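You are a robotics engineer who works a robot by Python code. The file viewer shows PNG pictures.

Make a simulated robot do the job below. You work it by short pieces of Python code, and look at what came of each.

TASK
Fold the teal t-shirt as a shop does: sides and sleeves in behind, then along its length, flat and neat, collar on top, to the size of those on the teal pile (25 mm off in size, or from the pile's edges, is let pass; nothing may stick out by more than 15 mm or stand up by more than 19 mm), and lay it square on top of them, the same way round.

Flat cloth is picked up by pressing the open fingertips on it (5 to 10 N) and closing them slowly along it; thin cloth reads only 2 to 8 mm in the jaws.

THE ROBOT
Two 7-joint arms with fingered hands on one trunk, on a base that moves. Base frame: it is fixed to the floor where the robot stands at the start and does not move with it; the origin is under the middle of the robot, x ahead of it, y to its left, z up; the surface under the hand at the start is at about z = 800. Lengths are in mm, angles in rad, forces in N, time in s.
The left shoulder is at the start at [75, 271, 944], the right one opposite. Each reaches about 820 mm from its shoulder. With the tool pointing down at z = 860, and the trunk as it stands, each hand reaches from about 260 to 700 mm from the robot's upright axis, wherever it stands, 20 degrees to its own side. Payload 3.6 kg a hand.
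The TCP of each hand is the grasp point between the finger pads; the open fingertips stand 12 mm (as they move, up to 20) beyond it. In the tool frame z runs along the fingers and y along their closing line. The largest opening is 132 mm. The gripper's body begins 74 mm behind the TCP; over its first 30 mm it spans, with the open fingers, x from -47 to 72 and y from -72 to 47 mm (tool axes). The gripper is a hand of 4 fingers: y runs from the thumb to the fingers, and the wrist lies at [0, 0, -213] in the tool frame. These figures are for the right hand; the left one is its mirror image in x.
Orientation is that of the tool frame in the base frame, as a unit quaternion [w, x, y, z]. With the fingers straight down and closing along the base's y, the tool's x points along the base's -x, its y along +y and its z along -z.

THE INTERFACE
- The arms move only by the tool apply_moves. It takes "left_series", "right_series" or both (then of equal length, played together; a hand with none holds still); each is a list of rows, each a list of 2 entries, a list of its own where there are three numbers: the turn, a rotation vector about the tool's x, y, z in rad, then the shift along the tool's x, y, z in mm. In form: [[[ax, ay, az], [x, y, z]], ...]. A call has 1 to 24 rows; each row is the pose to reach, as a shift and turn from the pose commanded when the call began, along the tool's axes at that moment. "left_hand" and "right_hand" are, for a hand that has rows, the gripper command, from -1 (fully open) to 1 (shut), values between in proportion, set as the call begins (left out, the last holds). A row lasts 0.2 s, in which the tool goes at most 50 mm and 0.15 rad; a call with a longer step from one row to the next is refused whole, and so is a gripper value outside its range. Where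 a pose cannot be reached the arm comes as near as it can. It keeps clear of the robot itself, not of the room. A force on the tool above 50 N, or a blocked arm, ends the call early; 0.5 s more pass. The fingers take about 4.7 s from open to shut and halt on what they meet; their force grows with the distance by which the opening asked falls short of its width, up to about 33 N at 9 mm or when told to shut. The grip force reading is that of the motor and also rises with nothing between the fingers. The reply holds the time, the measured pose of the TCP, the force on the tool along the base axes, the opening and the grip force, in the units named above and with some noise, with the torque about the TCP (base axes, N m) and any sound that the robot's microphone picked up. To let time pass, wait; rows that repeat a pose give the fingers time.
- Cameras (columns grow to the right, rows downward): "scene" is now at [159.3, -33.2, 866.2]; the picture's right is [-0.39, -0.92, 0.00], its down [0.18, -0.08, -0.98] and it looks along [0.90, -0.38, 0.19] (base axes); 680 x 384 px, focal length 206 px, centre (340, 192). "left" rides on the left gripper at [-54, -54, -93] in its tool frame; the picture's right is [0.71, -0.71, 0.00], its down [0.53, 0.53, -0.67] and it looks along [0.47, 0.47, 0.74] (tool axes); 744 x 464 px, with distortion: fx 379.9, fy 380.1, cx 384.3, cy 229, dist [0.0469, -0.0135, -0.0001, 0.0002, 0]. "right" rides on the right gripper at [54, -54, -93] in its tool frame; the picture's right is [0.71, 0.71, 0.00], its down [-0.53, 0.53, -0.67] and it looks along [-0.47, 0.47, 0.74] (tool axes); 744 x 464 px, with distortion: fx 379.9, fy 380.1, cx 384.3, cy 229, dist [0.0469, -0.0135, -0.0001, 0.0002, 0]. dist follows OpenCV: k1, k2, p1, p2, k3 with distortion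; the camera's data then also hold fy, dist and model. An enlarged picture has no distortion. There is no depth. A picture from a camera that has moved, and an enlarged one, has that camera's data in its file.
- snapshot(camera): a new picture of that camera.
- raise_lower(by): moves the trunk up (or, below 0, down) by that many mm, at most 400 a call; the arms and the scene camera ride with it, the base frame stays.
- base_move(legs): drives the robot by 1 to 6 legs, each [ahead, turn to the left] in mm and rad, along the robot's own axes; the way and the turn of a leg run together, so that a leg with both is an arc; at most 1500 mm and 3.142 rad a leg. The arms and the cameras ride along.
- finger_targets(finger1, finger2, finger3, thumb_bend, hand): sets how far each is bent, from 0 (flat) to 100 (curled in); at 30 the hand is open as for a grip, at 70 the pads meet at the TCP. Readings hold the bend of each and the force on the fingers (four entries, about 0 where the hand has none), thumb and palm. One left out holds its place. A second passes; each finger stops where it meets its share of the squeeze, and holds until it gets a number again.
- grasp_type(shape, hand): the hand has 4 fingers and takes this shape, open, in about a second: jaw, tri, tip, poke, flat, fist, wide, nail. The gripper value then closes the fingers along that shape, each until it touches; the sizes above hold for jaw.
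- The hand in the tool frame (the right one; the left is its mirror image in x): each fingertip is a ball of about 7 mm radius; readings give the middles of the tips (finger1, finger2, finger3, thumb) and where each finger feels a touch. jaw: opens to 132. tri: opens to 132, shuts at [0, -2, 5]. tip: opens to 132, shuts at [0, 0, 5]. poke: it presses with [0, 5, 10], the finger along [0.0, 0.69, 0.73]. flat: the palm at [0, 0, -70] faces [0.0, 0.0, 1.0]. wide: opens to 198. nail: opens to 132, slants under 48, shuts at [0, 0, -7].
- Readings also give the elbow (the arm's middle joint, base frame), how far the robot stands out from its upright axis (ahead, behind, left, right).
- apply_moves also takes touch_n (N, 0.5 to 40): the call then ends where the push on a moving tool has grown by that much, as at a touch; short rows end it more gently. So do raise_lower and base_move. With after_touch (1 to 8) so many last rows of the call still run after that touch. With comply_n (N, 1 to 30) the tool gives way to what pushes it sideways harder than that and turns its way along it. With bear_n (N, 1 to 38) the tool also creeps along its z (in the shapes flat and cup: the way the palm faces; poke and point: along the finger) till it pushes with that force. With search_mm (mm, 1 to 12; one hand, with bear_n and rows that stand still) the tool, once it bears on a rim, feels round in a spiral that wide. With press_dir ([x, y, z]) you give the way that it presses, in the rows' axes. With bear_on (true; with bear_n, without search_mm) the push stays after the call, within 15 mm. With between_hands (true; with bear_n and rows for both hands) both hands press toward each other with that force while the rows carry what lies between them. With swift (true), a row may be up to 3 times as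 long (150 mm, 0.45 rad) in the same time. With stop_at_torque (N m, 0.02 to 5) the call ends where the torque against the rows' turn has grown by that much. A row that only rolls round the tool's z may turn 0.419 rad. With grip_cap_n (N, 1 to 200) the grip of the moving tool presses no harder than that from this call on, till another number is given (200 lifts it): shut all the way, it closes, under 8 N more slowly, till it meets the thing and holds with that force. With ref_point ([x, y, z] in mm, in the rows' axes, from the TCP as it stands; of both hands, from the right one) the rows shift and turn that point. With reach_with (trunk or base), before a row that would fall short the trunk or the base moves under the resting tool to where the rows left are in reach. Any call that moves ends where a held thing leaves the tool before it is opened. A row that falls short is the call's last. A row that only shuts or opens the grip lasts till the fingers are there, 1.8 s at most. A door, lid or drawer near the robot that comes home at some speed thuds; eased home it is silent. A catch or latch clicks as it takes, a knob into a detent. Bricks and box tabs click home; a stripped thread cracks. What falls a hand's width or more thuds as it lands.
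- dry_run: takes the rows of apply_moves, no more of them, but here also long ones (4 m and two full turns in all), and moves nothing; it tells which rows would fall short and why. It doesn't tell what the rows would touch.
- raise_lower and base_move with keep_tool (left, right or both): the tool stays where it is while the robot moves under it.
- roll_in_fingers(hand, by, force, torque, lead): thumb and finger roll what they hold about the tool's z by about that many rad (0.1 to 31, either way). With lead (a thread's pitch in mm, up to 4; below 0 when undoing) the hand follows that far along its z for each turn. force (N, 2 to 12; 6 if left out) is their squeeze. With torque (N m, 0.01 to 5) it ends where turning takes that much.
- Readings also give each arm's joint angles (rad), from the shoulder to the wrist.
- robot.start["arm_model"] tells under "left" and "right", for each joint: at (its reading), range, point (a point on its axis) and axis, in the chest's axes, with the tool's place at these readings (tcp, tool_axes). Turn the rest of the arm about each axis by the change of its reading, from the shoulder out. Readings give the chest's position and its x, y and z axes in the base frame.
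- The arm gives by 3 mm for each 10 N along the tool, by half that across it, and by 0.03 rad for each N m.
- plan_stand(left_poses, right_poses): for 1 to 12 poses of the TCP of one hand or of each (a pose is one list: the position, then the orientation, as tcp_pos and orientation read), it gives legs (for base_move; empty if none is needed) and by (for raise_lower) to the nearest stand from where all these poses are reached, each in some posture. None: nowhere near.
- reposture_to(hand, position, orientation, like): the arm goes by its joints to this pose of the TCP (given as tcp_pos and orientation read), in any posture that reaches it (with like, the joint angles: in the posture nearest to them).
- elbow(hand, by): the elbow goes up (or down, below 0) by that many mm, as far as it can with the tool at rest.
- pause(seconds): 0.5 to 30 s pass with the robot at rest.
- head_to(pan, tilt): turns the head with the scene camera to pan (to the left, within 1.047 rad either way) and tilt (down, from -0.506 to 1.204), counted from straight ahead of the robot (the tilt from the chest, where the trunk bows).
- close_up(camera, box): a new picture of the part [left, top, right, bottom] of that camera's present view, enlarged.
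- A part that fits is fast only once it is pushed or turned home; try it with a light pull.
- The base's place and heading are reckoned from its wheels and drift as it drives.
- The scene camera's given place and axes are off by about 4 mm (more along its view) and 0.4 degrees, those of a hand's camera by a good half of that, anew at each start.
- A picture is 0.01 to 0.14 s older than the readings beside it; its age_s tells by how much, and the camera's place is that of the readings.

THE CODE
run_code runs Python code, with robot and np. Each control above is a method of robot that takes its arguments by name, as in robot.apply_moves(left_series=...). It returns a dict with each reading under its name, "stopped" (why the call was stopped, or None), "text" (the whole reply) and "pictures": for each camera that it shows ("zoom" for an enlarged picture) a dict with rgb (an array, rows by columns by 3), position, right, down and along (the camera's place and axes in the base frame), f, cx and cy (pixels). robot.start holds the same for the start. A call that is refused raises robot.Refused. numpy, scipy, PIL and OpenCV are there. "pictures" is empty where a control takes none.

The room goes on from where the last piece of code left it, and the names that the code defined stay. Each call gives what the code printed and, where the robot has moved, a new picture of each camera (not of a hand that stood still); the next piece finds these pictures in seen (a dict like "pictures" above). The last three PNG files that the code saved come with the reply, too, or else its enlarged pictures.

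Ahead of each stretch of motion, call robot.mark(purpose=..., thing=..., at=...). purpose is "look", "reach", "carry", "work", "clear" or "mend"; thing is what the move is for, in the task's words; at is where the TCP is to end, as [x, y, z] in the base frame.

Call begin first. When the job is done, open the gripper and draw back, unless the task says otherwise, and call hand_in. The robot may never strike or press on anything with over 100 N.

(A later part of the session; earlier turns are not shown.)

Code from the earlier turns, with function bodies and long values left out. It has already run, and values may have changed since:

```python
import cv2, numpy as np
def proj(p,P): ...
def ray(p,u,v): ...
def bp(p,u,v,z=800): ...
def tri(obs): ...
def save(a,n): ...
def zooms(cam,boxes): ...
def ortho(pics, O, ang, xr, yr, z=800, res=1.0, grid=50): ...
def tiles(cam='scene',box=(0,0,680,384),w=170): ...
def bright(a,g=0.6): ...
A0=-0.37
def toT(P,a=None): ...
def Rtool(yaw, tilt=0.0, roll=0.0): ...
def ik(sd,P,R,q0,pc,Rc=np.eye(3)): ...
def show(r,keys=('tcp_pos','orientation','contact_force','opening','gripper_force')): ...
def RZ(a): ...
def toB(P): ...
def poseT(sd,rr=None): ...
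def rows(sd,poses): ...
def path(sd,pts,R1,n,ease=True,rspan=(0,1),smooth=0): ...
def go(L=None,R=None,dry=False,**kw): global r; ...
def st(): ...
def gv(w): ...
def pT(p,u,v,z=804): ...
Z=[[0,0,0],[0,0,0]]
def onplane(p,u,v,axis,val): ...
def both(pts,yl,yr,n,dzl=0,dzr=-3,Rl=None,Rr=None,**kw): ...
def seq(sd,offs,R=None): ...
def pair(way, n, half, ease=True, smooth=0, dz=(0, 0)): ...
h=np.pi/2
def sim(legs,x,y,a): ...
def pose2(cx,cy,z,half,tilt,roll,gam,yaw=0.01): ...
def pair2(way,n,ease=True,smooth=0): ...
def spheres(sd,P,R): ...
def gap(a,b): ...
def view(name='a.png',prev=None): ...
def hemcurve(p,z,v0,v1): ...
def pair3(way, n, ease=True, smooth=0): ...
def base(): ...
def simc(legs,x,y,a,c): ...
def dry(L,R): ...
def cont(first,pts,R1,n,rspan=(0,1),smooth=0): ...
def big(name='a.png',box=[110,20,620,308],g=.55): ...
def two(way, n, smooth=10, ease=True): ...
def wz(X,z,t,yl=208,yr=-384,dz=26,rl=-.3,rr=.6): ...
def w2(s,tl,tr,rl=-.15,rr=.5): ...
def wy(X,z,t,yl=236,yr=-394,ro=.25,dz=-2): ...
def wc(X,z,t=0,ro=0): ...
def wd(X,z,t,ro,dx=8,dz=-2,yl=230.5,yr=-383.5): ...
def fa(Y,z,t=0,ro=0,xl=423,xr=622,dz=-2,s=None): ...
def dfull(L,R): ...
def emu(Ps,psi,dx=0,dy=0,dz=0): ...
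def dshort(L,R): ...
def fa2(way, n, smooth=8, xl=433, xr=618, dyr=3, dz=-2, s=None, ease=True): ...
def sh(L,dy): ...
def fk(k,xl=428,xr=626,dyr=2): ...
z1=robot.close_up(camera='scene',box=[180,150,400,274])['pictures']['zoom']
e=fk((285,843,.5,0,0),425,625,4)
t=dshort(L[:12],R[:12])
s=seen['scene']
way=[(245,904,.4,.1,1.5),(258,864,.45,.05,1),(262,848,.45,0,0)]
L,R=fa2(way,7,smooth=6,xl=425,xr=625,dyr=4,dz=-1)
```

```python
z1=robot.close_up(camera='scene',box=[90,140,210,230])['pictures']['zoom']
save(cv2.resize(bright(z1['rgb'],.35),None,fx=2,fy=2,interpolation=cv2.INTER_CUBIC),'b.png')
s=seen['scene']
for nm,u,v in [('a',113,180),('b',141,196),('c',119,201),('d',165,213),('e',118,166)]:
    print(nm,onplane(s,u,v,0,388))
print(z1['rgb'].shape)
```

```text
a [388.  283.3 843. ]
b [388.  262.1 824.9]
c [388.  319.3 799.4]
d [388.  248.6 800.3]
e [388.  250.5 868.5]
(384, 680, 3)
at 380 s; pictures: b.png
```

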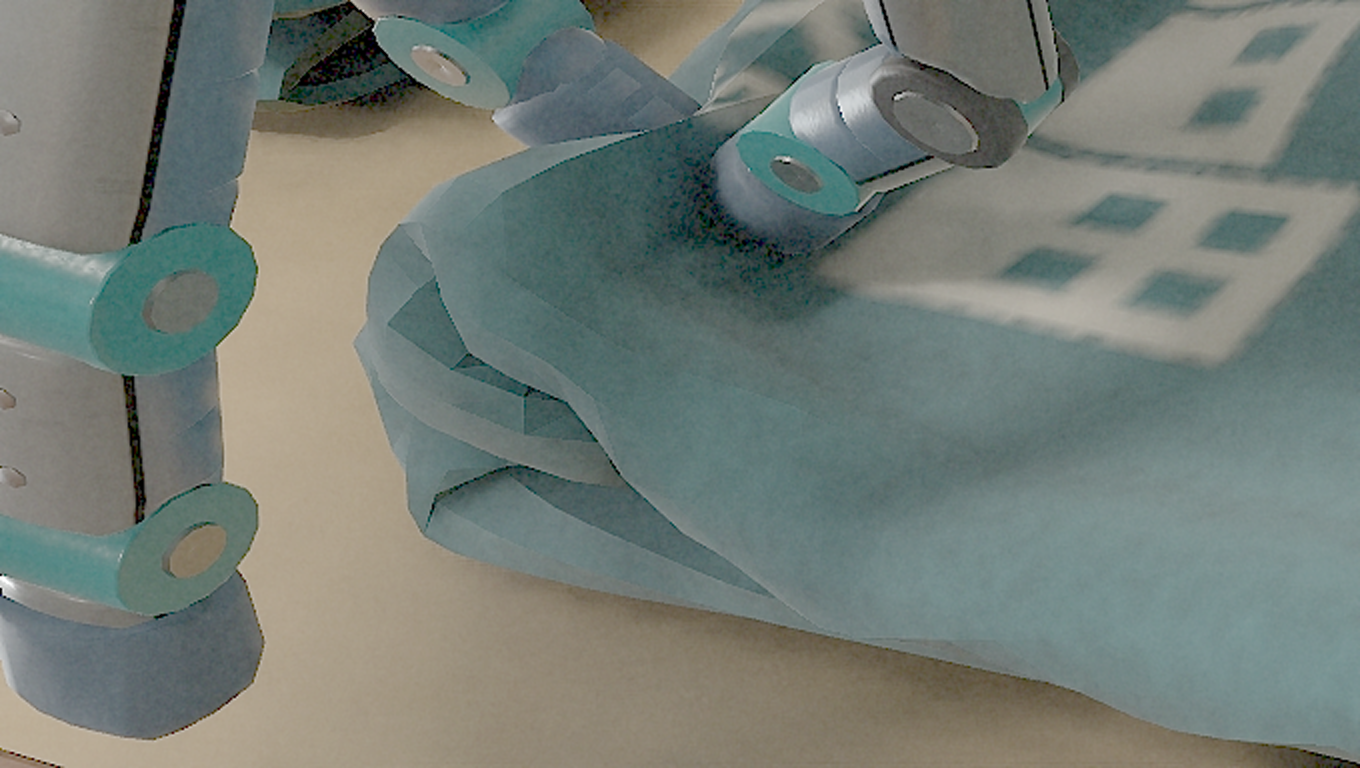

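```python
robot.mark(purpose='clear',thing='teal t-shirt: let go of the folded pack',at=toB([424,290,855]).round().tolist())
way=[(262,848,.45,0,0),(281,852,.5,0,0),(296,855,.55,0,0)]
L,R=fa2(way,10,smooth=4,xl=424,xr=626,dyr=4,dz=-1)
way2=[(296,855,.55,0,0),(290,890,.5,0,0),(235,930,.2,0,0)]
L2,R2=fa2(way2,7,smooth=12,xl=424,xr=626,dyr=4,dz=-1)
t=dshort(L+L2,R+R2);print(t)
if t.startswith('every'):
    go(L,R,left_hand=gv(44),right_hand=gv(44));go(L2,R2)
    z=big('a.png',box=[20,20,500,291],g=.42)
```

```text
every row is in reach
t 382.1 stopped None chest [136.5, -87.7, 1112.9]
  left [424.4 296.8 855.6] z [-0.    0.52 -0.85] y [-0.16  0.84  0.51] F [0.8 0.7 0.5] open 44.8 grip 0.1 ff [0.0, 0.0, 0.0, 0.0, 0.0, 0.0]
  right [625.6 300.7 854. ] z [ 0.    0.52 -0.86] y [-0.16  0.85  0.51] F [ 0.3 -0.6 -2.4] open 44.8 grip 0.1 ff [0.1, 0.0, 0.0, 0.0, 0.0, 0.0]
  > left joints allow a turn about the tool's z of: [2.967, -3.142]
  > right joints allow a turn about the tool's z of: [3.491, -2.443]
  > stops so far: 1
t 384.0 stopped None chest [136.5, -87.5, 1112.8]
  left [423.6 234.2 929.7] z [ 0.    0.2  -0.98] y [-0.16  0.97  0.2 ] F [ 0.2  0.6 -0.2] open 42.5 grip 0.1 ff [0.1, 0.1, 0.1, 0.1, 0.0, 0.1]
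  right [626.  238.4 929. ] z [-0.    0.2  -0.98] y [-0.16  0.97  0.2 ] F [ 0.3  0.  -1.1] open 44.7 grip 0.1 ff [0.0, 0.0, 0.0, 0.0, 0.0, 0.1]
  > left joints allow a turn about the tool's z of: [2.793, -3.142]
  > right joints allow a turn about the tool's z of: [3.491, -2.618]
  > stops so far: 1
at 384 s; pictures: scene, right, left, a.png
```

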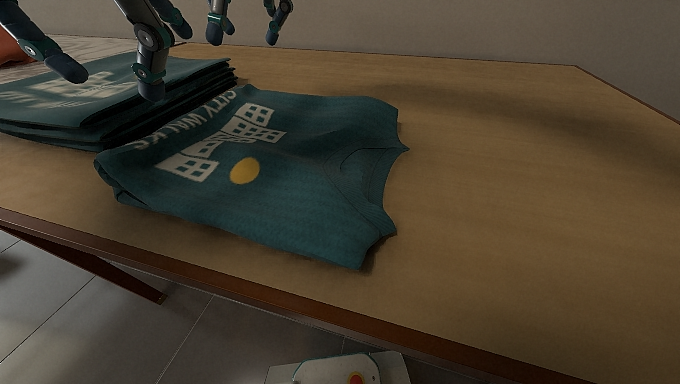

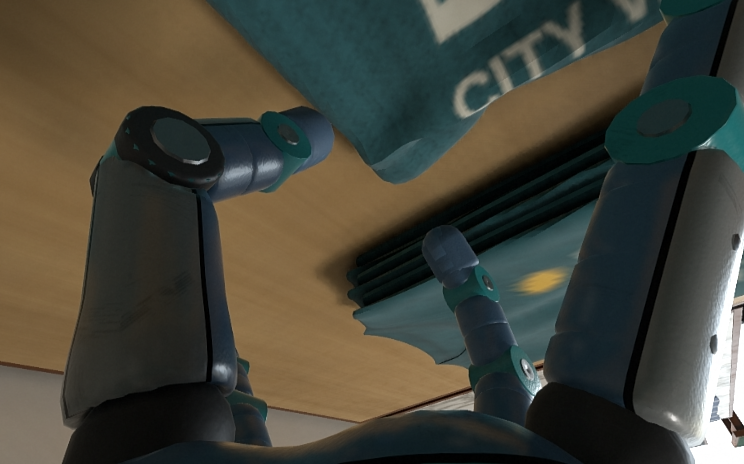

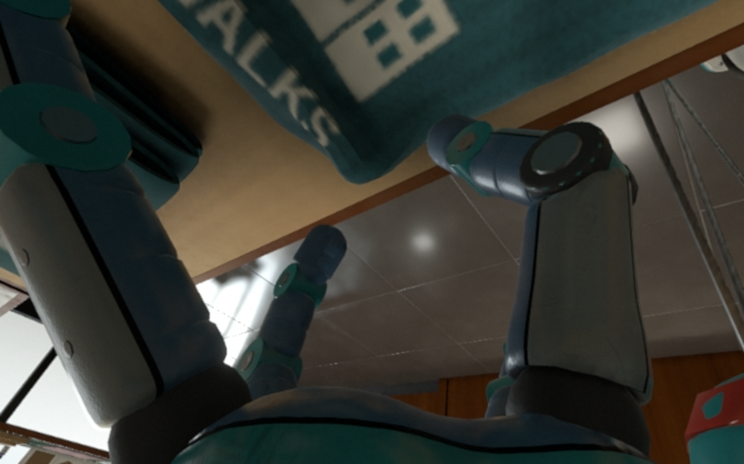

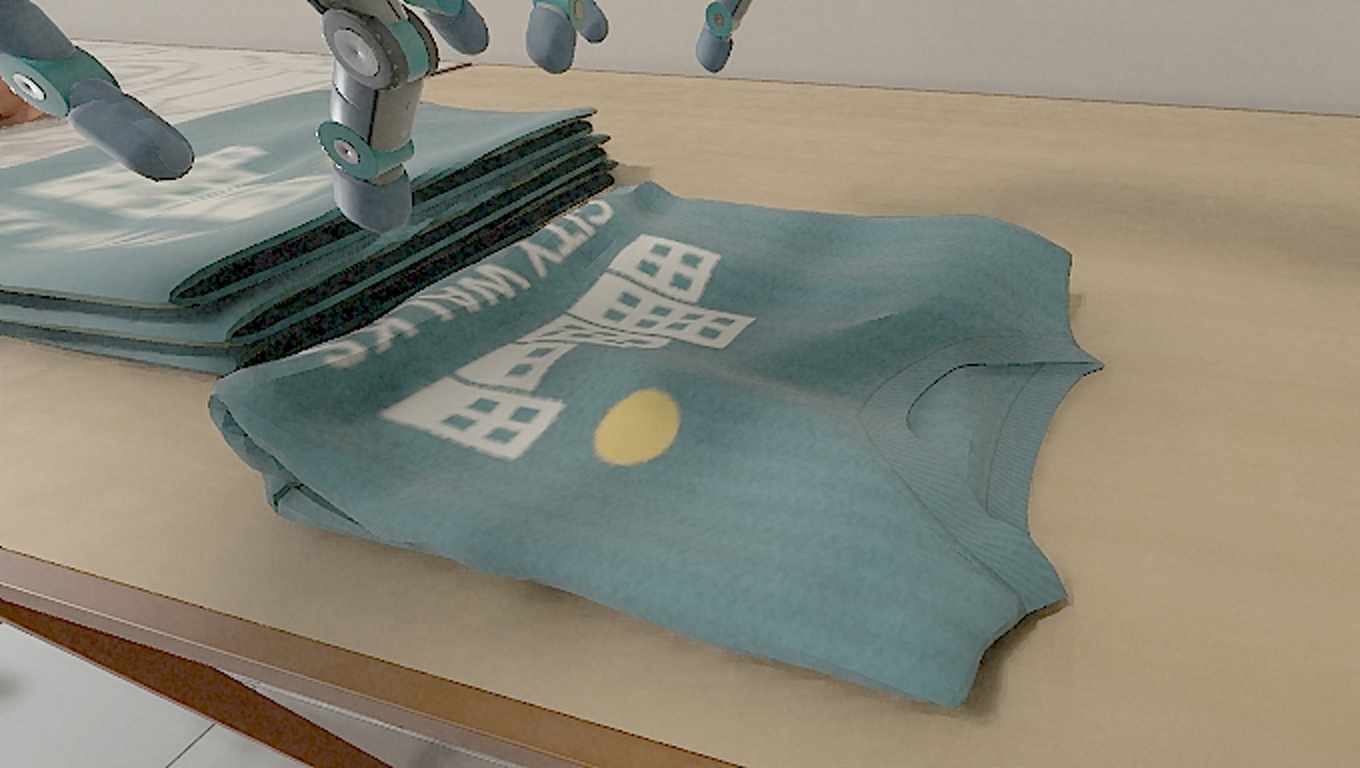

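```python
zl=robot.close_up(camera='left',box=[150,0,490,212])['pictures']['zoom']
zr=robot.close_up(camera='right',box=[300,0,640,212])['pictures']['zoom']
zs1=robot.close_up(camera='scene',box=[85,120,245,210])['pictures']['zoom']
zs2=robot.close_up(camera='scene',box=[170,70,330,160])['pictures']['zoom']
def pad(a,H=464,W=744):
    o=np.zeros((H,W,3),np.uint8);o[:a.shape[0],:a.shape[1]]=a;return o
save(np.vstack([np.hstack([pad(bright(zl['rgb'],.45)),pad(bright(zr['rgb'],.45))]),np.hstack([pad(bright(zs1['rgb'],.4)),pad(bright(zs2['rgb'],.4))])]),'a.png')
```

```text
at 384 s; pictures: a.png
```

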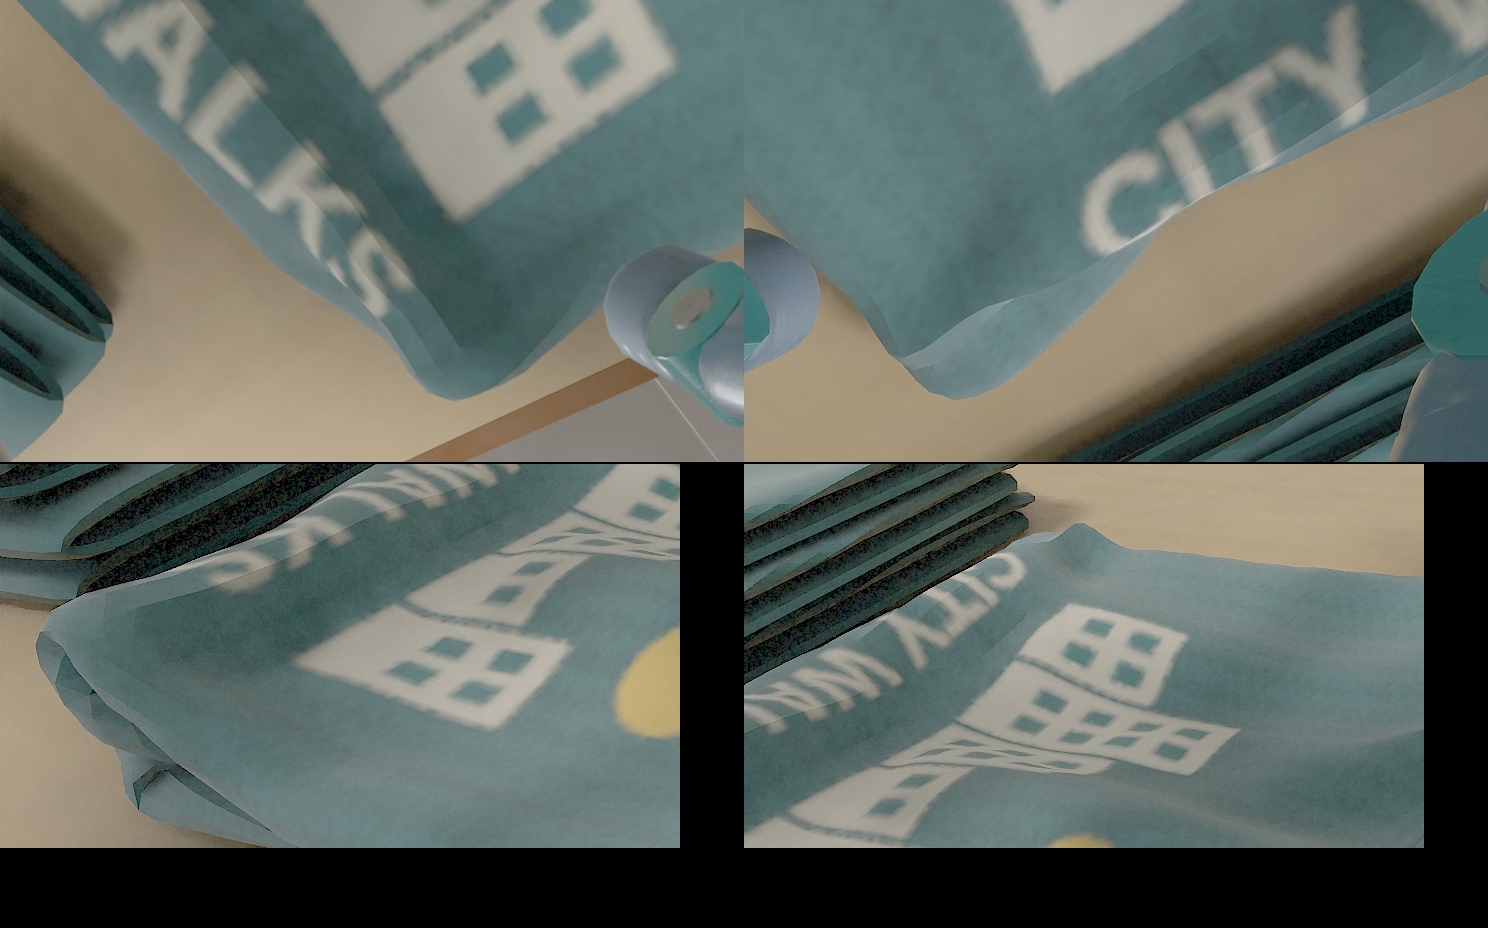

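```python
def T3(obs):
    X,e=tri(obs);return toT(X).round(1),np.round(e,1)
print('b5 near-bottom',T3([(zl,455,222),(zs1,293,663-464)]))
print('b5 near-top',T3([(zl,680,62),(zs1,495,730-464)]))
print('b5 far-bottom',T3([(zl,380,103),(zs1,395,606-464)]))
print('S top',T3([(zl,412,285),(zs1,232,592-464)]))
print('b1 far-bottom',T3([(zr,1052-744,97),(zs2,1068-744,604-464)]))
print('C',T3([(zr,1086-744,205),(zs2,1024-744,570-464)]))
print('far corner peak',T3([(zr,895-744,352),(zs2,1080-744,524-464)]))
print('near corner peak',T3([(zl,455,385),(zs1,50,620-464)]))
for z in (830,):
    b,_=ortho([seen['left']],(0,0),A0,(330,720),(150,450),z,.5,grid=25)
    c,_=ortho([seen['right']],(0,0),A0,(330,720),(150,450),z,.5,grid=25)
save(np.hstack([b,c]),'a.png')
s=seen['scene']
for nm,u,v,z in [('near tip',397,234,812),('far tip',409,149,815),('near sh',358,269,812),('far sh',398,110,822)]:
    print(nm,pT(s,u,v,z))
```

```text
b5 near-bottom (array([424.1, 273.1, 834.3]), array([2.3, 2.3]))
b5 near-top (array([424.5, 212.7, 824.6]), array([2.2, 2.2]))
b5 far-bottom (array([455. , 269.9, 833. ]), array([2.3, 2.3]))
S top (array([425.2, 278.9, 855.7]), array([1., 1.]))
b1 far-bottom (array([591.3, 255.2, 843.6]), array([3.8, 3.8]))
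C (array([596.4, 275.5, 852.4]), array([3.5, 3.5]))
far corner peak (array([652.8, 285. , 850.4]), array([5.6, 5.6]))
near corner peak (array([397.7, 287.4, 863. ]), array([4.6, 4.6]))
near tip [423.8  -9.1 812. ]
far tip [573.3 -13.1 815. ]
near sh [378.6  20.4 812. ]
far sh [684.8  13.3 822. ]
at 384 s; pictures: a.png
```

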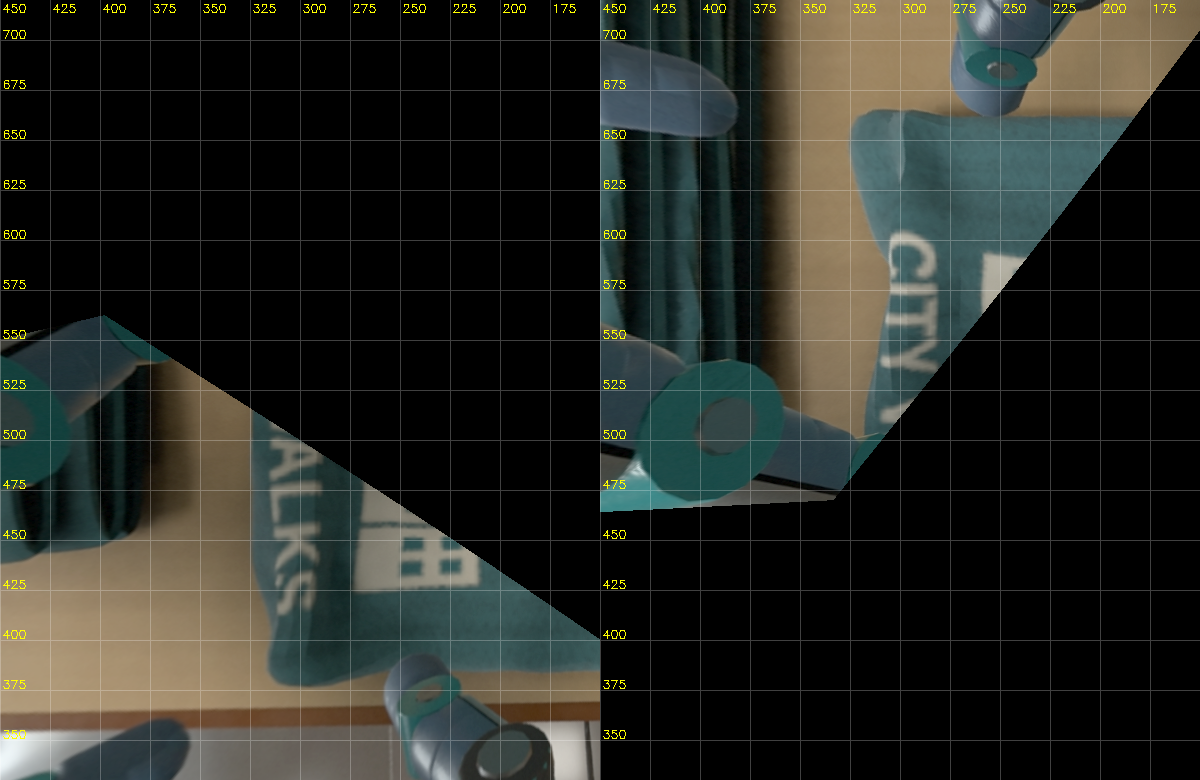

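```python
def rotpose(c,th,z,half=100,s=.16):
    u=np.array([-np.sin(th),np.cos(th),0])
    C=np.array([c[0],c[1],z])
    return (C+half*u,Rtool(th+s)),(C-half*u+[0,0,-2],Rtool(th+s))
def test(A,bx,by,hd,dz=0,pre=1):
    b=base();a=dict(psi=hd-b[2],dx=bx-b[0],dy=by-b[1],dz=dz)
    return dshort(emu([p for p,q in A],**a),emu([q for p,q in A],**a))
Arot=[rotpose((523,156),0,900),rotpose((523,156),0,820),rotpose((575,160),.4,820),rotpose((598,175),.9,820),rotpose((603,222),h,820),rotpose((603,222),h,890)]
Ast=[fk(k,483,715,0) for k in [(323,880,0,0,0),(323,820,0,0,0),(350,900,0,.1,0),(430,925,0,.1,0)]]
Aen=[fk(k,483,715,0) for k in [(430,925,0,.1,0),(540,925,.2,.1,0),(630,885,.4,0,0),(665,880,.5,0,0)]]
for by in (400,440):
    for hd in (-.25,-.15,-.05):
        print(by,hd,'rot',test(Arot,150,by,hd),'|| st',test(Ast,150,by,hd))
    for hd in (.25,.35,.45):
        print(by,hd,'end',test(Aen,155,by-25,hd))
```

```text
400 -0.25 rot every row is in reach || st right row 1, 2, 3, 4   would meet the robot's body short by 31.0 mm and 0.349 rad
400 -0.15 rot every row is in reach || st right row 3, 4   would meet the robot's body short by 77.0 mm and 0.087 rad
400 -0.05 rot left row 4, 5, 6   would meet the robot's body short by 11.0 mm and 0.244 rad || st right row 4   would meet the robot's body short by 67.0 mm and 0.0 rad
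400 0.25 end right row 3, 4  row 3: the arm is stretched short by 62.0 mm and 0.157 rad
400 0.35 end every row is in reach
400 0.45 end every row is in reach
440 -0.25 rot every row is in reach || st right row 1, 2, 3, 4   would meet the robot's body short by 21.0 mm and 0.175 rad
440 -0.15 rot left row 4, 5, 6   would meet the robot's body short by 19.0 mm and 0.436 rad || st right row 3, 4   would meet the robot's body short by 20.0 mm and 0.017 rad
440 -0.05 rot left row 1, 2, 3, 4, 5, 6   would meet the robot's body short by 27.0 mm and 0.105 rad || st right row 4   would meet the robot's body short by 25.0 mm and 0.0 rad
440 0.25 end every row is in reach
440 0.35 end every row is in reach
440 0.45 end every row is in reach
at 384 s; pictures: scene
```

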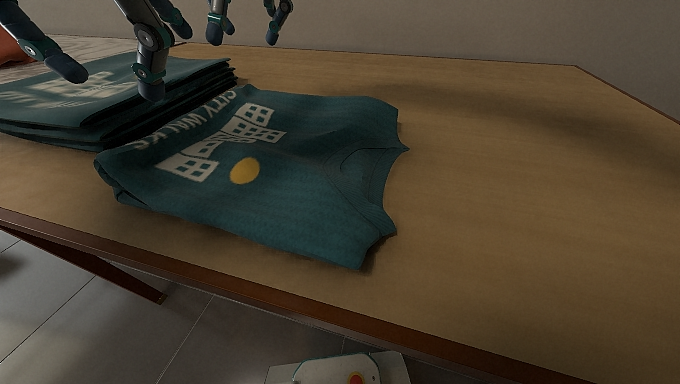

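```python
for by in (330,370):
    for hd in (-.1,0,.1):
        print(by,hd,'rot',test(Arot,150,by,hd))
    for hd in (.05,.15,.25):
        print(by,hd,'st',test(Ast,150,by-8,hd))
    for hd in (.4,.5,.6):
        print(by,hd,'end',test(Aen,157,by-28,hd))
```

```text
330 -0.1 rot every row is in reach
330 0 rot every row is in reach
330 0.1 rot every row is in reach
330 0.05 st right row 3, 4   would meet the robot's body short by 4.0 mm and 0.0 rad
330 0.15 st right row 4   would meet the robot's body short by 33.0 mm and 0.0 rad
330 0.25 st every row is in reach
330 0.4 end right row 2, 3, 4  row 2: the arm is stretched short by 5.0 mm and 0.0 rad
330 0.5 end right row 4  row 4: the arm is stretched short by 30.0 mm and 0.087 rad
330 0.6 end every row is in reach
370 -0.1 rot every row is in reach
370 0 rot left row 5, 6   would meet the robot's body short by 14.0 mm and 0.401 rad
370 0.1 rot left row 1, 2, 3, 4, 5, 6   would meet the robot's body short by 9.0 mm and 0.035 rad
370 0.05 st right row 4  row 4: the arm is stretched short by 45.0 mm and 0.0 rad
370 0.15 st every row is in reach
370 0.25 st every row is in reach
370 0.4 end right row 4  row 4: the arm is stretched short by 22.0 mm and 0.07 rad
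370 0.5 end every row is in reach
370 0.6 end every row is in reach
at 384 s; pictures: scene
```

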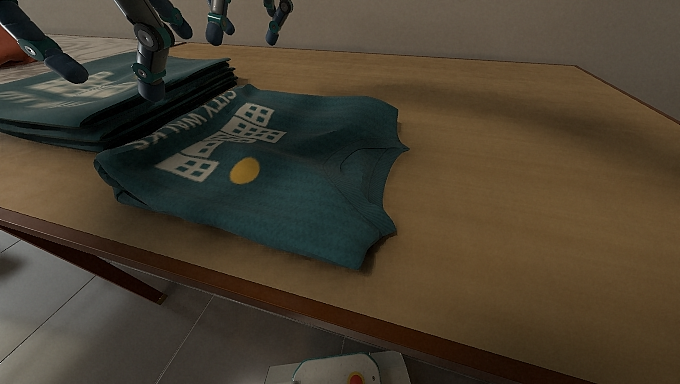

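```python
b=base()
def simfull(legs,x,y,a,c=53):
    x+=c*np.cos(a);y+=c*np.sin(a);tr=[]
    for s_,t in legs:
        for i in range(50):
            a+=t/100;x+=s_/50*np.cos(a);y+=s_/50*np.sin(a);a+=t/100
            tr.append((x-c*np.cos(a),y-c*np.sin(a),a))
    return np.array(tr)
from scipy.optimize import fsolve
for s1,s3 in [(-120,100),(-150,120),(-170,140)]:
    def f(v):
        t1,s2=v;legs=[[s1,t1],[s2,0],[s3,-(b[2]+t1)]]
        e=simfull(legs,*b)[-1];return [e[0]-143,e[1]-340]
    t1,s2=fsolve(f,[1.1,400]);legs=[[s1,round(t1,3)],[round(s2),0],[s3,round(-(b[2]+t1),3)]]
    tr=simfull(legs,*b);print(legs,tr[:,0].max().round(),tr[[49,99,149]].round(2).tolist())
```

```text
[[-120, np.float64(1.198)], [387, 0], [100, np.float64(-1.576)]] 147.0 [[134.93, -163.56, 1.58], [132.92, 223.44, 1.58], [143.1, 340.22, 0.0]]
[[-150, np.float64(1.19)], [397, 0], [120, np.float64(-1.568)]] 146.0 [[118.18, -186.74, 1.57], [119.29, 210.26, 1.57], [142.97, 339.58, 0.0]]
[[-170, np.float64(1.196)], [400, 0], [140, np.float64(-1.574)]] 146.0 [[108.35, -202.5, 1.57], [107.06, 197.49, 1.57], [142.84, 339.73, -0.0]]
at 384 s; pictures: none, as the robot has not moved
```

```python
def mk(v):
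    t1,s2=v;return [[-95,0.35],[50,t1],[s2,0],[110,-(b[2]+.35+t1)]]
def f(v):
    e=simfull(mk(v),*b)[-1];return [e[0]-140,e[1]-340]
v=fsolve(f,[.85,300]);legs=[[round(float(a)),round(float(t),3)] for a,t in mk(v)]
tr=simfull(legs,*b);print(legs,tr[:,0].max().round(),tr[[49,99,149,199]].round(2).tolist())
rr=tr[:,:2]+np.stack([-260*np.cos(tr[:,2])+230*np.sin(tr[:,2]),-260*np.sin(tr[:,2])-230*np.cos(tr[:,2])],1)
print('rear right min Y',rr[:,1].min().round(),'to leg',np.linalg.norm(rr-[380,-445],axis=1).min().round())
robot.mark(purpose='reach',thing='teal t-shirt: go to the stand by the pile to turn the pack',at=toB([523,256,930]).round().tolist())
r=robot.base_move(legs=legs);st();print(base())
```

```text
[[-95, 0.35], [50, 0.883], [291, 0.0], [110, -1.611]] 147.0 [[77.86, -101.85, 0.73], [138.46, -74.99, 1.61], [126.77, 215.77, 1.61], [139.86, 339.76, -0.0]]
rear right min Y -449.0 to leg 92.0
t 394.0 stopped None chest [278.8, 276.6, 1112.7]
  left [505.8 505.1 929.8] z [ 0.08  0.19 -0.98] y [0.22 0.95 0.2 ] F [0.6 0.8 0.1] open 42.5 grip 0.0 ff [0.0, 0.0, 0.0, 0.1, 0.1, 0.1]
  right [694.6 432.5 928.9] z [ 0.08  0.19 -0.98] y [0.21 0.96 0.2 ] F [ 0.2 -0.2 -1. ] open 44.5 grip 0.0 ff [0.0, 0.1, 0.1, 0.1, 0.0, 0.1]
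  > stops so far: 1
(np.float64(150.1), np.float64(355.5), -0.013)
at 394 s; pictures: scene, right, left
```

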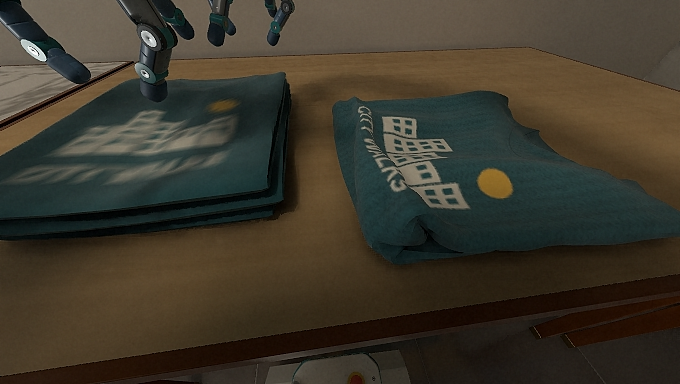

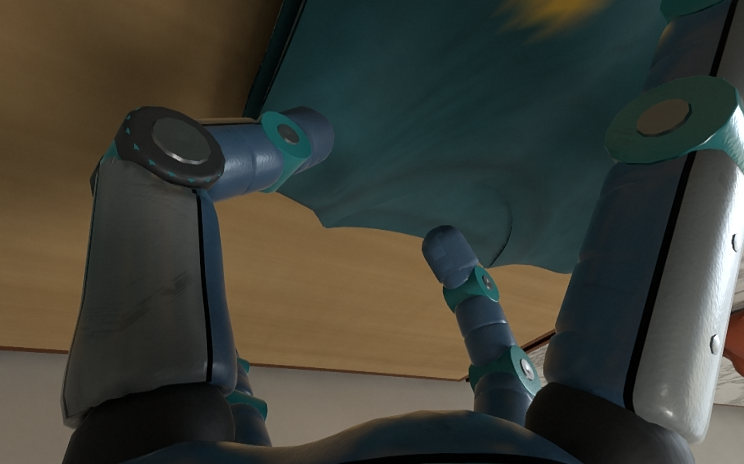

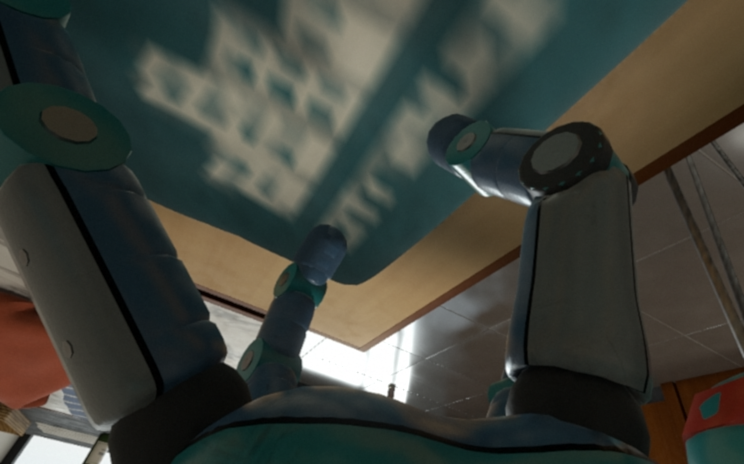

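```python
z=big('a.png',box=[300,70,680,285],g=.42)
P=tiles('scene',(0,40,680,340),200)
a,_=ortho(P,(0,0),A0,(320,850),(-60,760),830,.7)
save(a,'b.png')
a,_=ortho([seen['left'],seen['right']],(0,0),A0,(320,850),(350,760),855,.7)
save(a,'c.png')
print(toT(seen['scene']['position']))
```

```text
[308.63398018 349.13360806 986.8       ]
at 394 s; pictures: a.png, b.png, c.png
```

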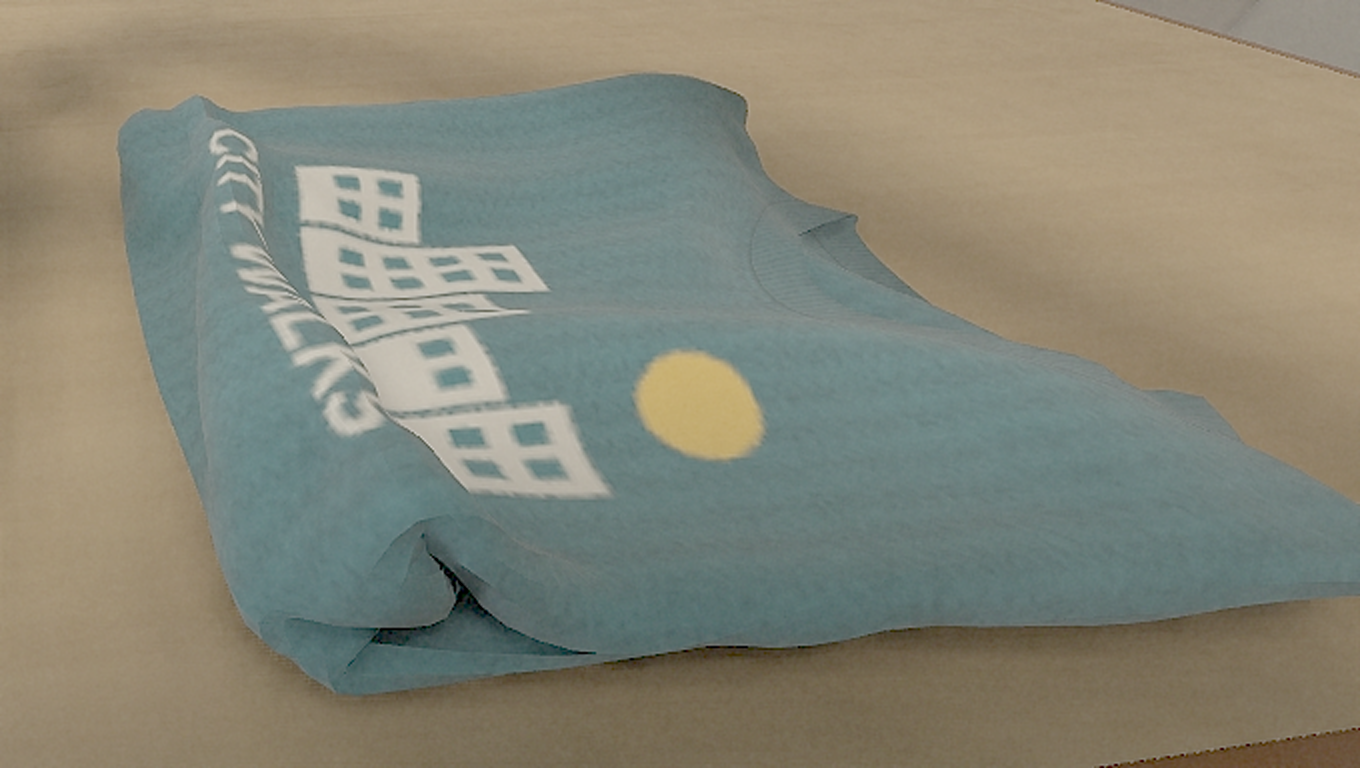

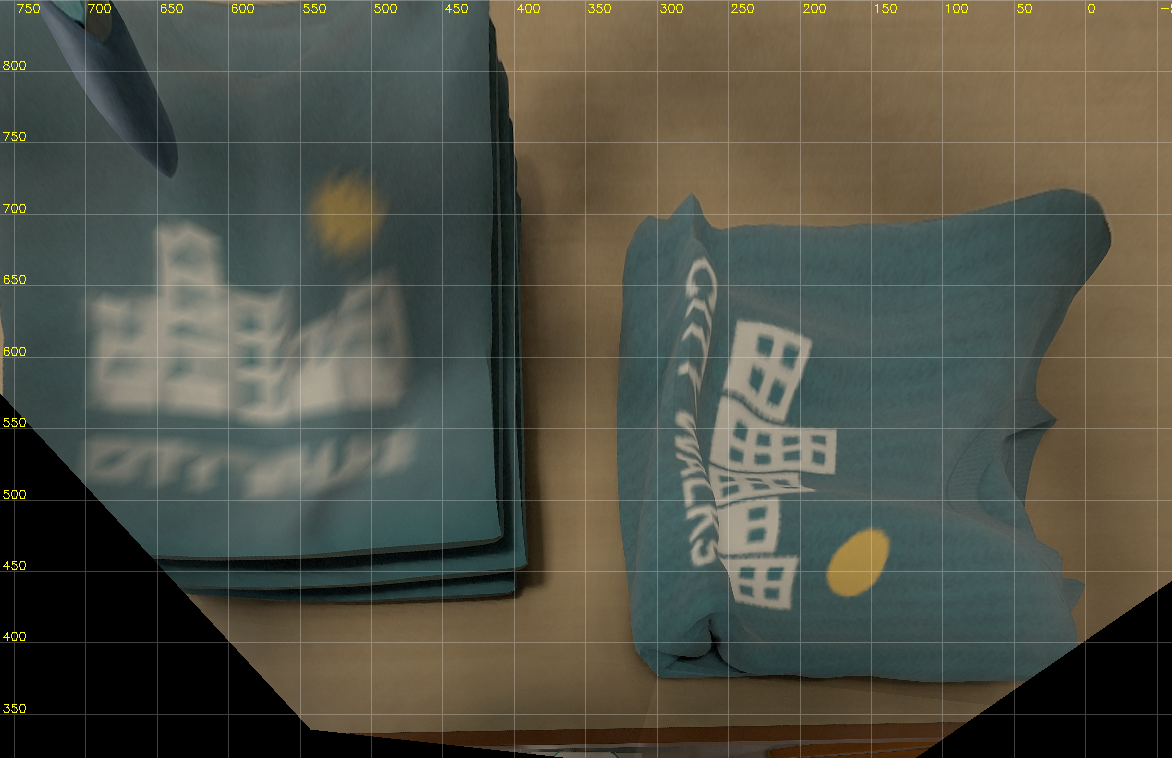

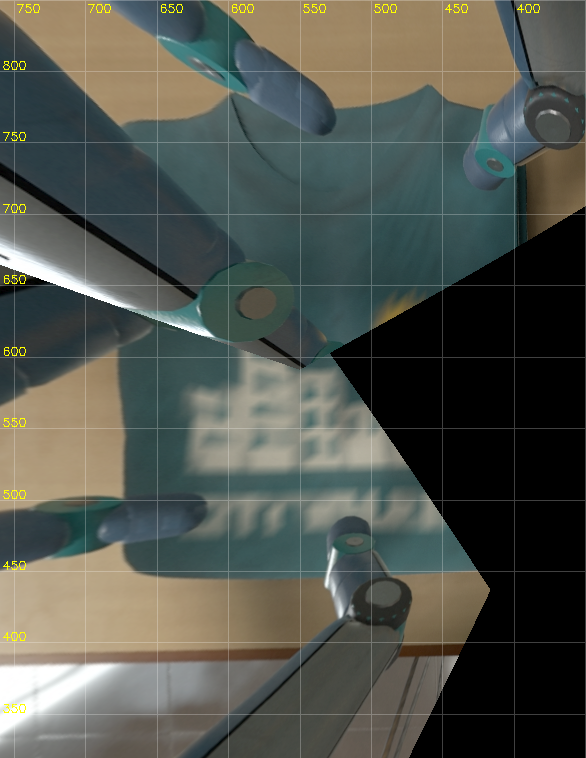

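```python
robot.mark(purpose='reach',thing='teal t-shirt: spread fingertips on the pack to turn it',at=toB([523,256,910]).round().tolist())
a,b_=rotpose((523,156),0,915)
L=path('left',[[510,400,935],a[0]],a[1],15,smooth=30);R=path('right',[[680,250,935],[600,100,925],b_[0]],b_[1],15,smooth=40)
print([gap(p,q) for p,q in zip(L,R)]);t=dshort(L,R);print(t)
if t.startswith('every'):
    go(L,R,left_hand=-1,right_hand=-1)
    print(r['left_fingertips'],r['right_fingertips'])
```

```text
[np.float64(35.1), np.float64(35.7), np.float64(37.7), np.float64(40.9), np.float64(45.4), np.float64(49.0), np.float64(49.2), np.float64(46.6), np.float64(44.6), np.float64(44.7), np.float64(43.8), np.float64(39.3), np.float64(33.9), np.float64(33.6), np.float64(34.7)]
every row is in reach
t 397.5 stopped None chest [278.7, 276.3, 1112.4]
  left [522.9 255.2 915.5] z [ 0. -0. -1.] y [0.99 0.15 0.  ] F [ 0.6  0.2 -0.2] open 131.6 grip 0.1 ff [0.1, 0.0, 0.0, 0.0, 0.1, 0.1]
  right [522.8  55.5 912.9] z [ 0. -0. -1.] y [0.99 0.16 0.  ] F [0.4 0.1 0.2] open 131.8 grip 0.1 ff [0.0, 0.1, 0.1, 0.0, 0.1, 0.0]
  > left joints allow a turn about the tool's z of: [1.571, -4.363]
  > right joints allow a turn about the tool's z of: [2.094, -3.84]
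  > stops so far: 1
[[-96.0, 0.1, -9.6], [-0.3, 73.0, 5.3], [92.0, -0.1, -5.8], [0.2, -72.8, 5.0]] [[90.1, 0.3, -4.6], [-0.9, 73.0, 5.2], [-95.3, -0.1, -8.0], [-0.1, -73.1, 4.9]]
at 397 s; pictures: scene, right, left
```

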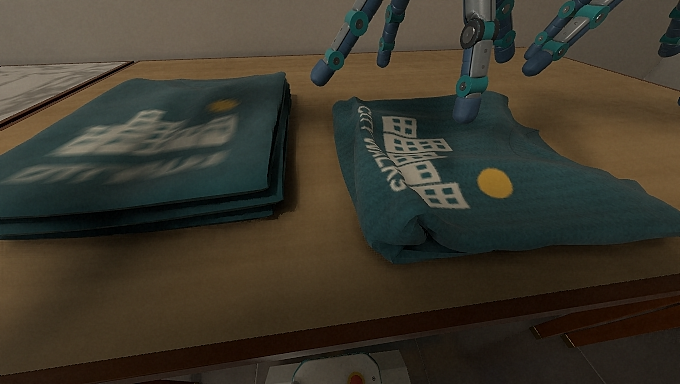

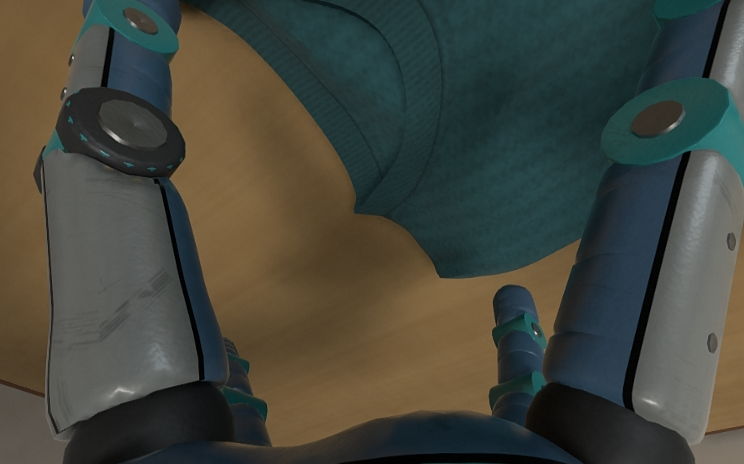

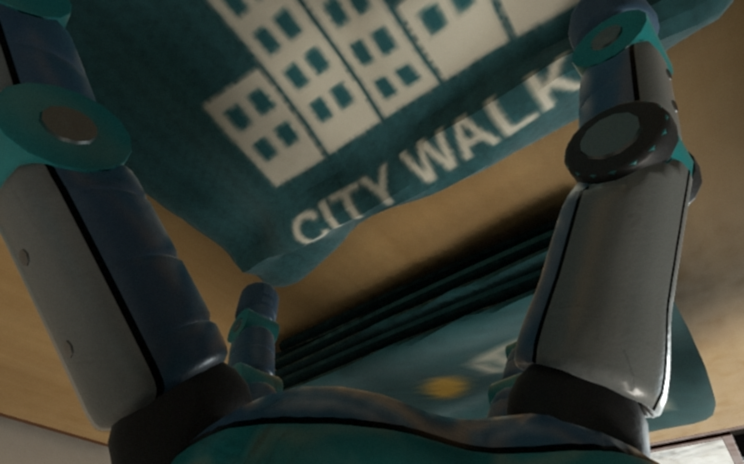

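```python
zs=robot.close_up(camera='scene',box=[340,90,560,214])['pictures']['zoom']
save(cv2.resize(bright(zs['rgb'],.42),None,fx=2,fy=2,interpolation=cv2.INTER_CUBIC),'a.png')
b,_=ortho([seen['left']],(0,0),A0,(350,720),(100,400),835,.5,grid=25)
c,_=ortho([seen['right']],(0,0),A0,(350,720),(-80,220),830,.5,grid=25)
save(np.hstack([b,c]),'b.png')
sl=seen['left'];sr=seen['right'];s=seen['scene']
print('b1 far top',T3([(sl,203,104),(s,416,118.5)]))
print('b1 far bottom',T3([(sl,277,187),(s,382.5,116.5)]))
print('far neck tip',T3([(sr,355,212),(s,539,130)]))
print('far shoulder',T3([(sr,441,277),(s,508,98)]))
```

```text
b1 far top (array([588.7, 204.5, 843.1]), array([1.2, 1.2]))
b1 far bottom (array([594. , 254.4, 846.2]), array([0.8, 0.8]))
far neck tip (array([577.6,  -7.5, 816.4]), array([0.3, 0.3]))
far shoulder (array([638.2,  19.3, 844. ]), array([1.7, 1.7]))
at 397 s; pictures: a.png, b.png
```

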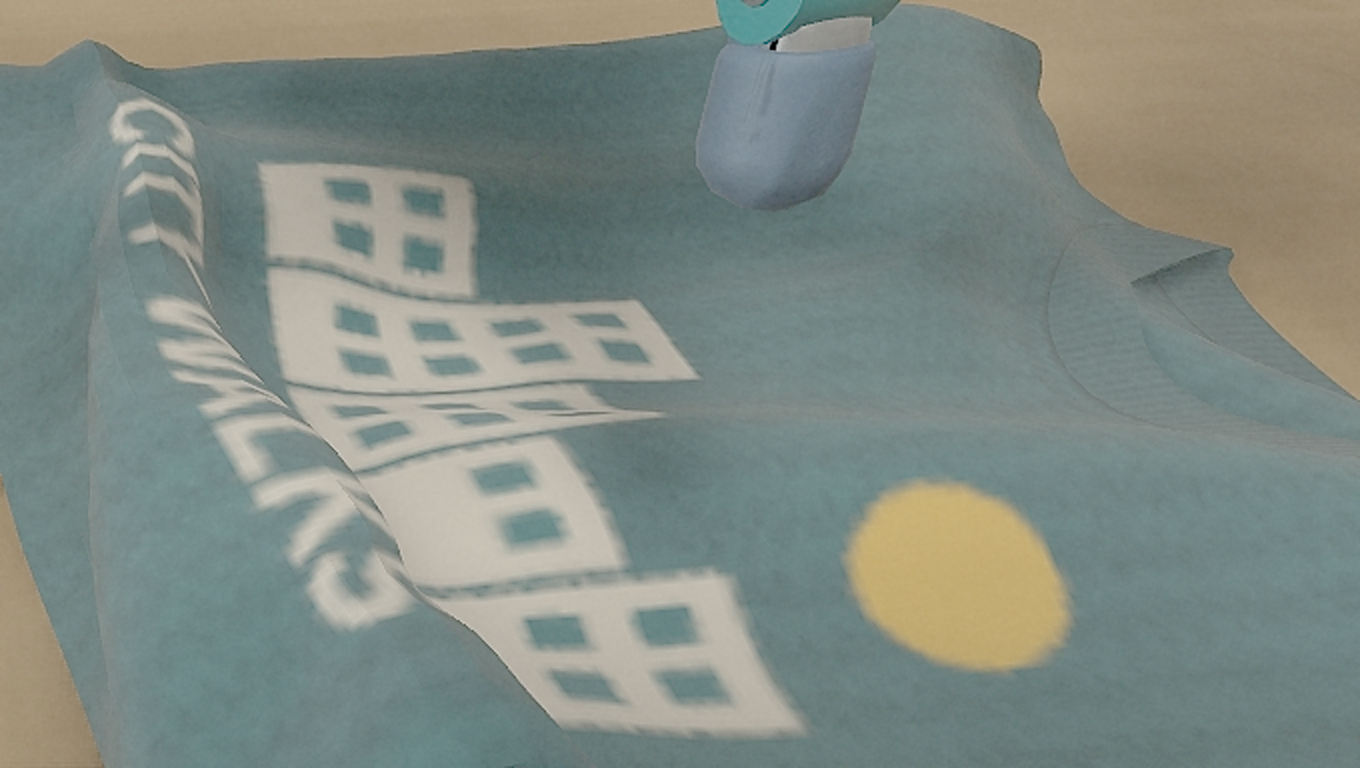

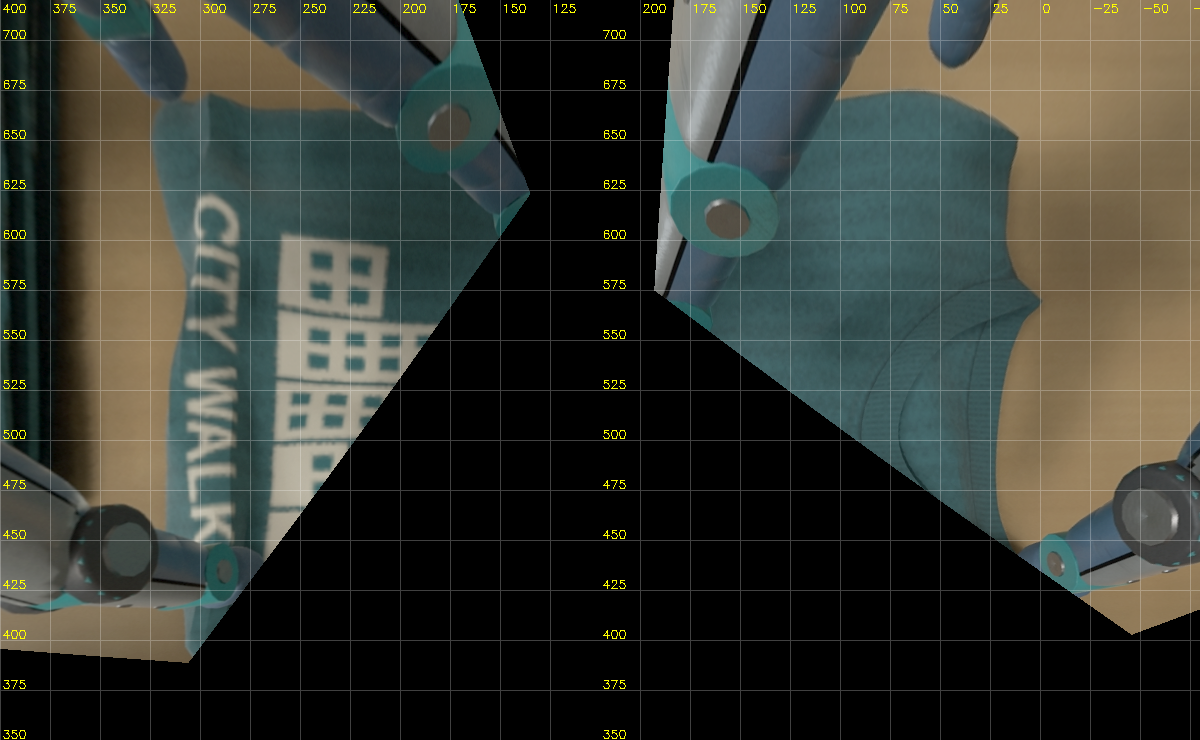

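```python
a,b_=rotpose((524,156),0,832,half=95)
L=path('left',[a[0]],a[1],6);R=path('right',[b_[0]],b_[1],6)
def rotrows(zl,zr,n=22,c0=(524,156),c1=(626,212),half=95,th1=h):
    v=np.minimum(1,np.minimum(np.arange(1,n+1),np.arange(n,0,-1))/3.);t=np.cumsum(v)/v.sum()
    Lr=[];Rr=[]
    for u in t:
        cx=c0[0]+(c1[0]-c0[0])*(1-(1-u)**2.2);cy=c0[1]+(c1[1]-c0[1])*u**3
        p,q=rotpose((cx,cy),th1*u,zl,half=half);q[0][2]=zr
        Lr.append(p);Rr.append(q)
    return Lr,Rr
Lr,Rr=rotrows(819,817)
t=dshort(L[-1:]+Lr,R[-1:]+Rr);print(t)
cs=np.array([[141,165],[-141,165],[141,-165],[-141,-165]])
mx=[(((p[0]+q[0])/2)[:2]+cs@RZ(np.arctan2(*((p[0]-q[0])[[0,1]]*[-1,1])))[:2,:2].T) for p,q in zip(Lr,Rr)]
print('max Y',np.max(mx,axis=(0,1)),'min',np.min(mx,axis=(0,1)))
if t.startswith('every'):
    go(L,R)
    r=robot.apply_moves(left_series=[Z]*8,right_series=[Z]*8,bear_n=6);st()
    z=big('a.png',box=[300,70,680,285],g=.42)
```

```text
left row 17, 18, 19, 20, 21, 22, 23   would meet the robot's body short by 4.0 mm and 0.122 rad
max Y [830.22931427 379.69316912] min [378.42319862 -56.78152465]
at 397 s; pictures: scene
```

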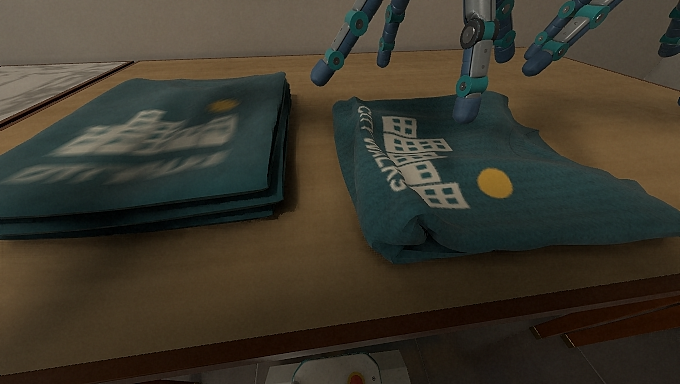

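```python
def rotrows(zl,zr,n=22,c0=(524,156),c1=(626,212),half=95,th1=h,s=.16,py=3):
    v=np.minimum(1,np.minimum(np.arange(1,n+1),np.arange(n,0,-1))/3.);t=np.cumsum(v)/v.sum()
    Lr=[];Rr=[]
    for u in t:
        cx=c0[0]+(c1[0]-c0[0])*(1-(1-u)**2.2);cy=c0[1]+(c1[1]-c0[1])*u**py
        p,q=rotpose((cx,cy),th1*u,zl,half=half,s=s);q[0][2]=zr
        Lr.append(p);Rr.append(q)
    return Lr,Rr
def ymax(Lr,Rr):
    return np.max([(((p[0]+q[0])/2)[:2]+cs@RZ(np.arctan2(*((p[0]-q[0])[[0,1]]*[-1,1])))[:2,:2].T) for p,q in zip(Lr,Rr)],axis=(0,1))[1].round()
for c1,s_,py,psi in [((626,225),.16,2.5,0),((626,225),-.16,2.5,0),((626,212),-.16,3,0),((600,225),.16,2.5,0),((626,212),.16,3,-.08),((626,212),.16,3,-.14)]:
    Lr,Rr=rotrows(819,817,c1=c1,s=s_,py=py)
    print(c1,s_,psi,ymax(Lr,Rr),dshort(emu(Lr,psi,dy=-53*psi),emu(Rr,psi,dy=-53*psi)))
```

```text
(626, 225) 0.16 0 386.0 every row is in reach
(626, 225) -0.16 0 386.0 every row is in reach
(626, 212) -0.16 0 380.0 left row 16, 17, 18, 19, 20, 21, 22   would meet the robot's body short by 3.0 mm and 0.087 rad
(600, 225) 0.16 0 386.0 every row is in reach
(626, 212) 0.16 -0.08 380.0 every row is in reach
(626, 212) 0.16 -0.14 380.0 every row is in reach
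at 397 s; pictures: scene
```

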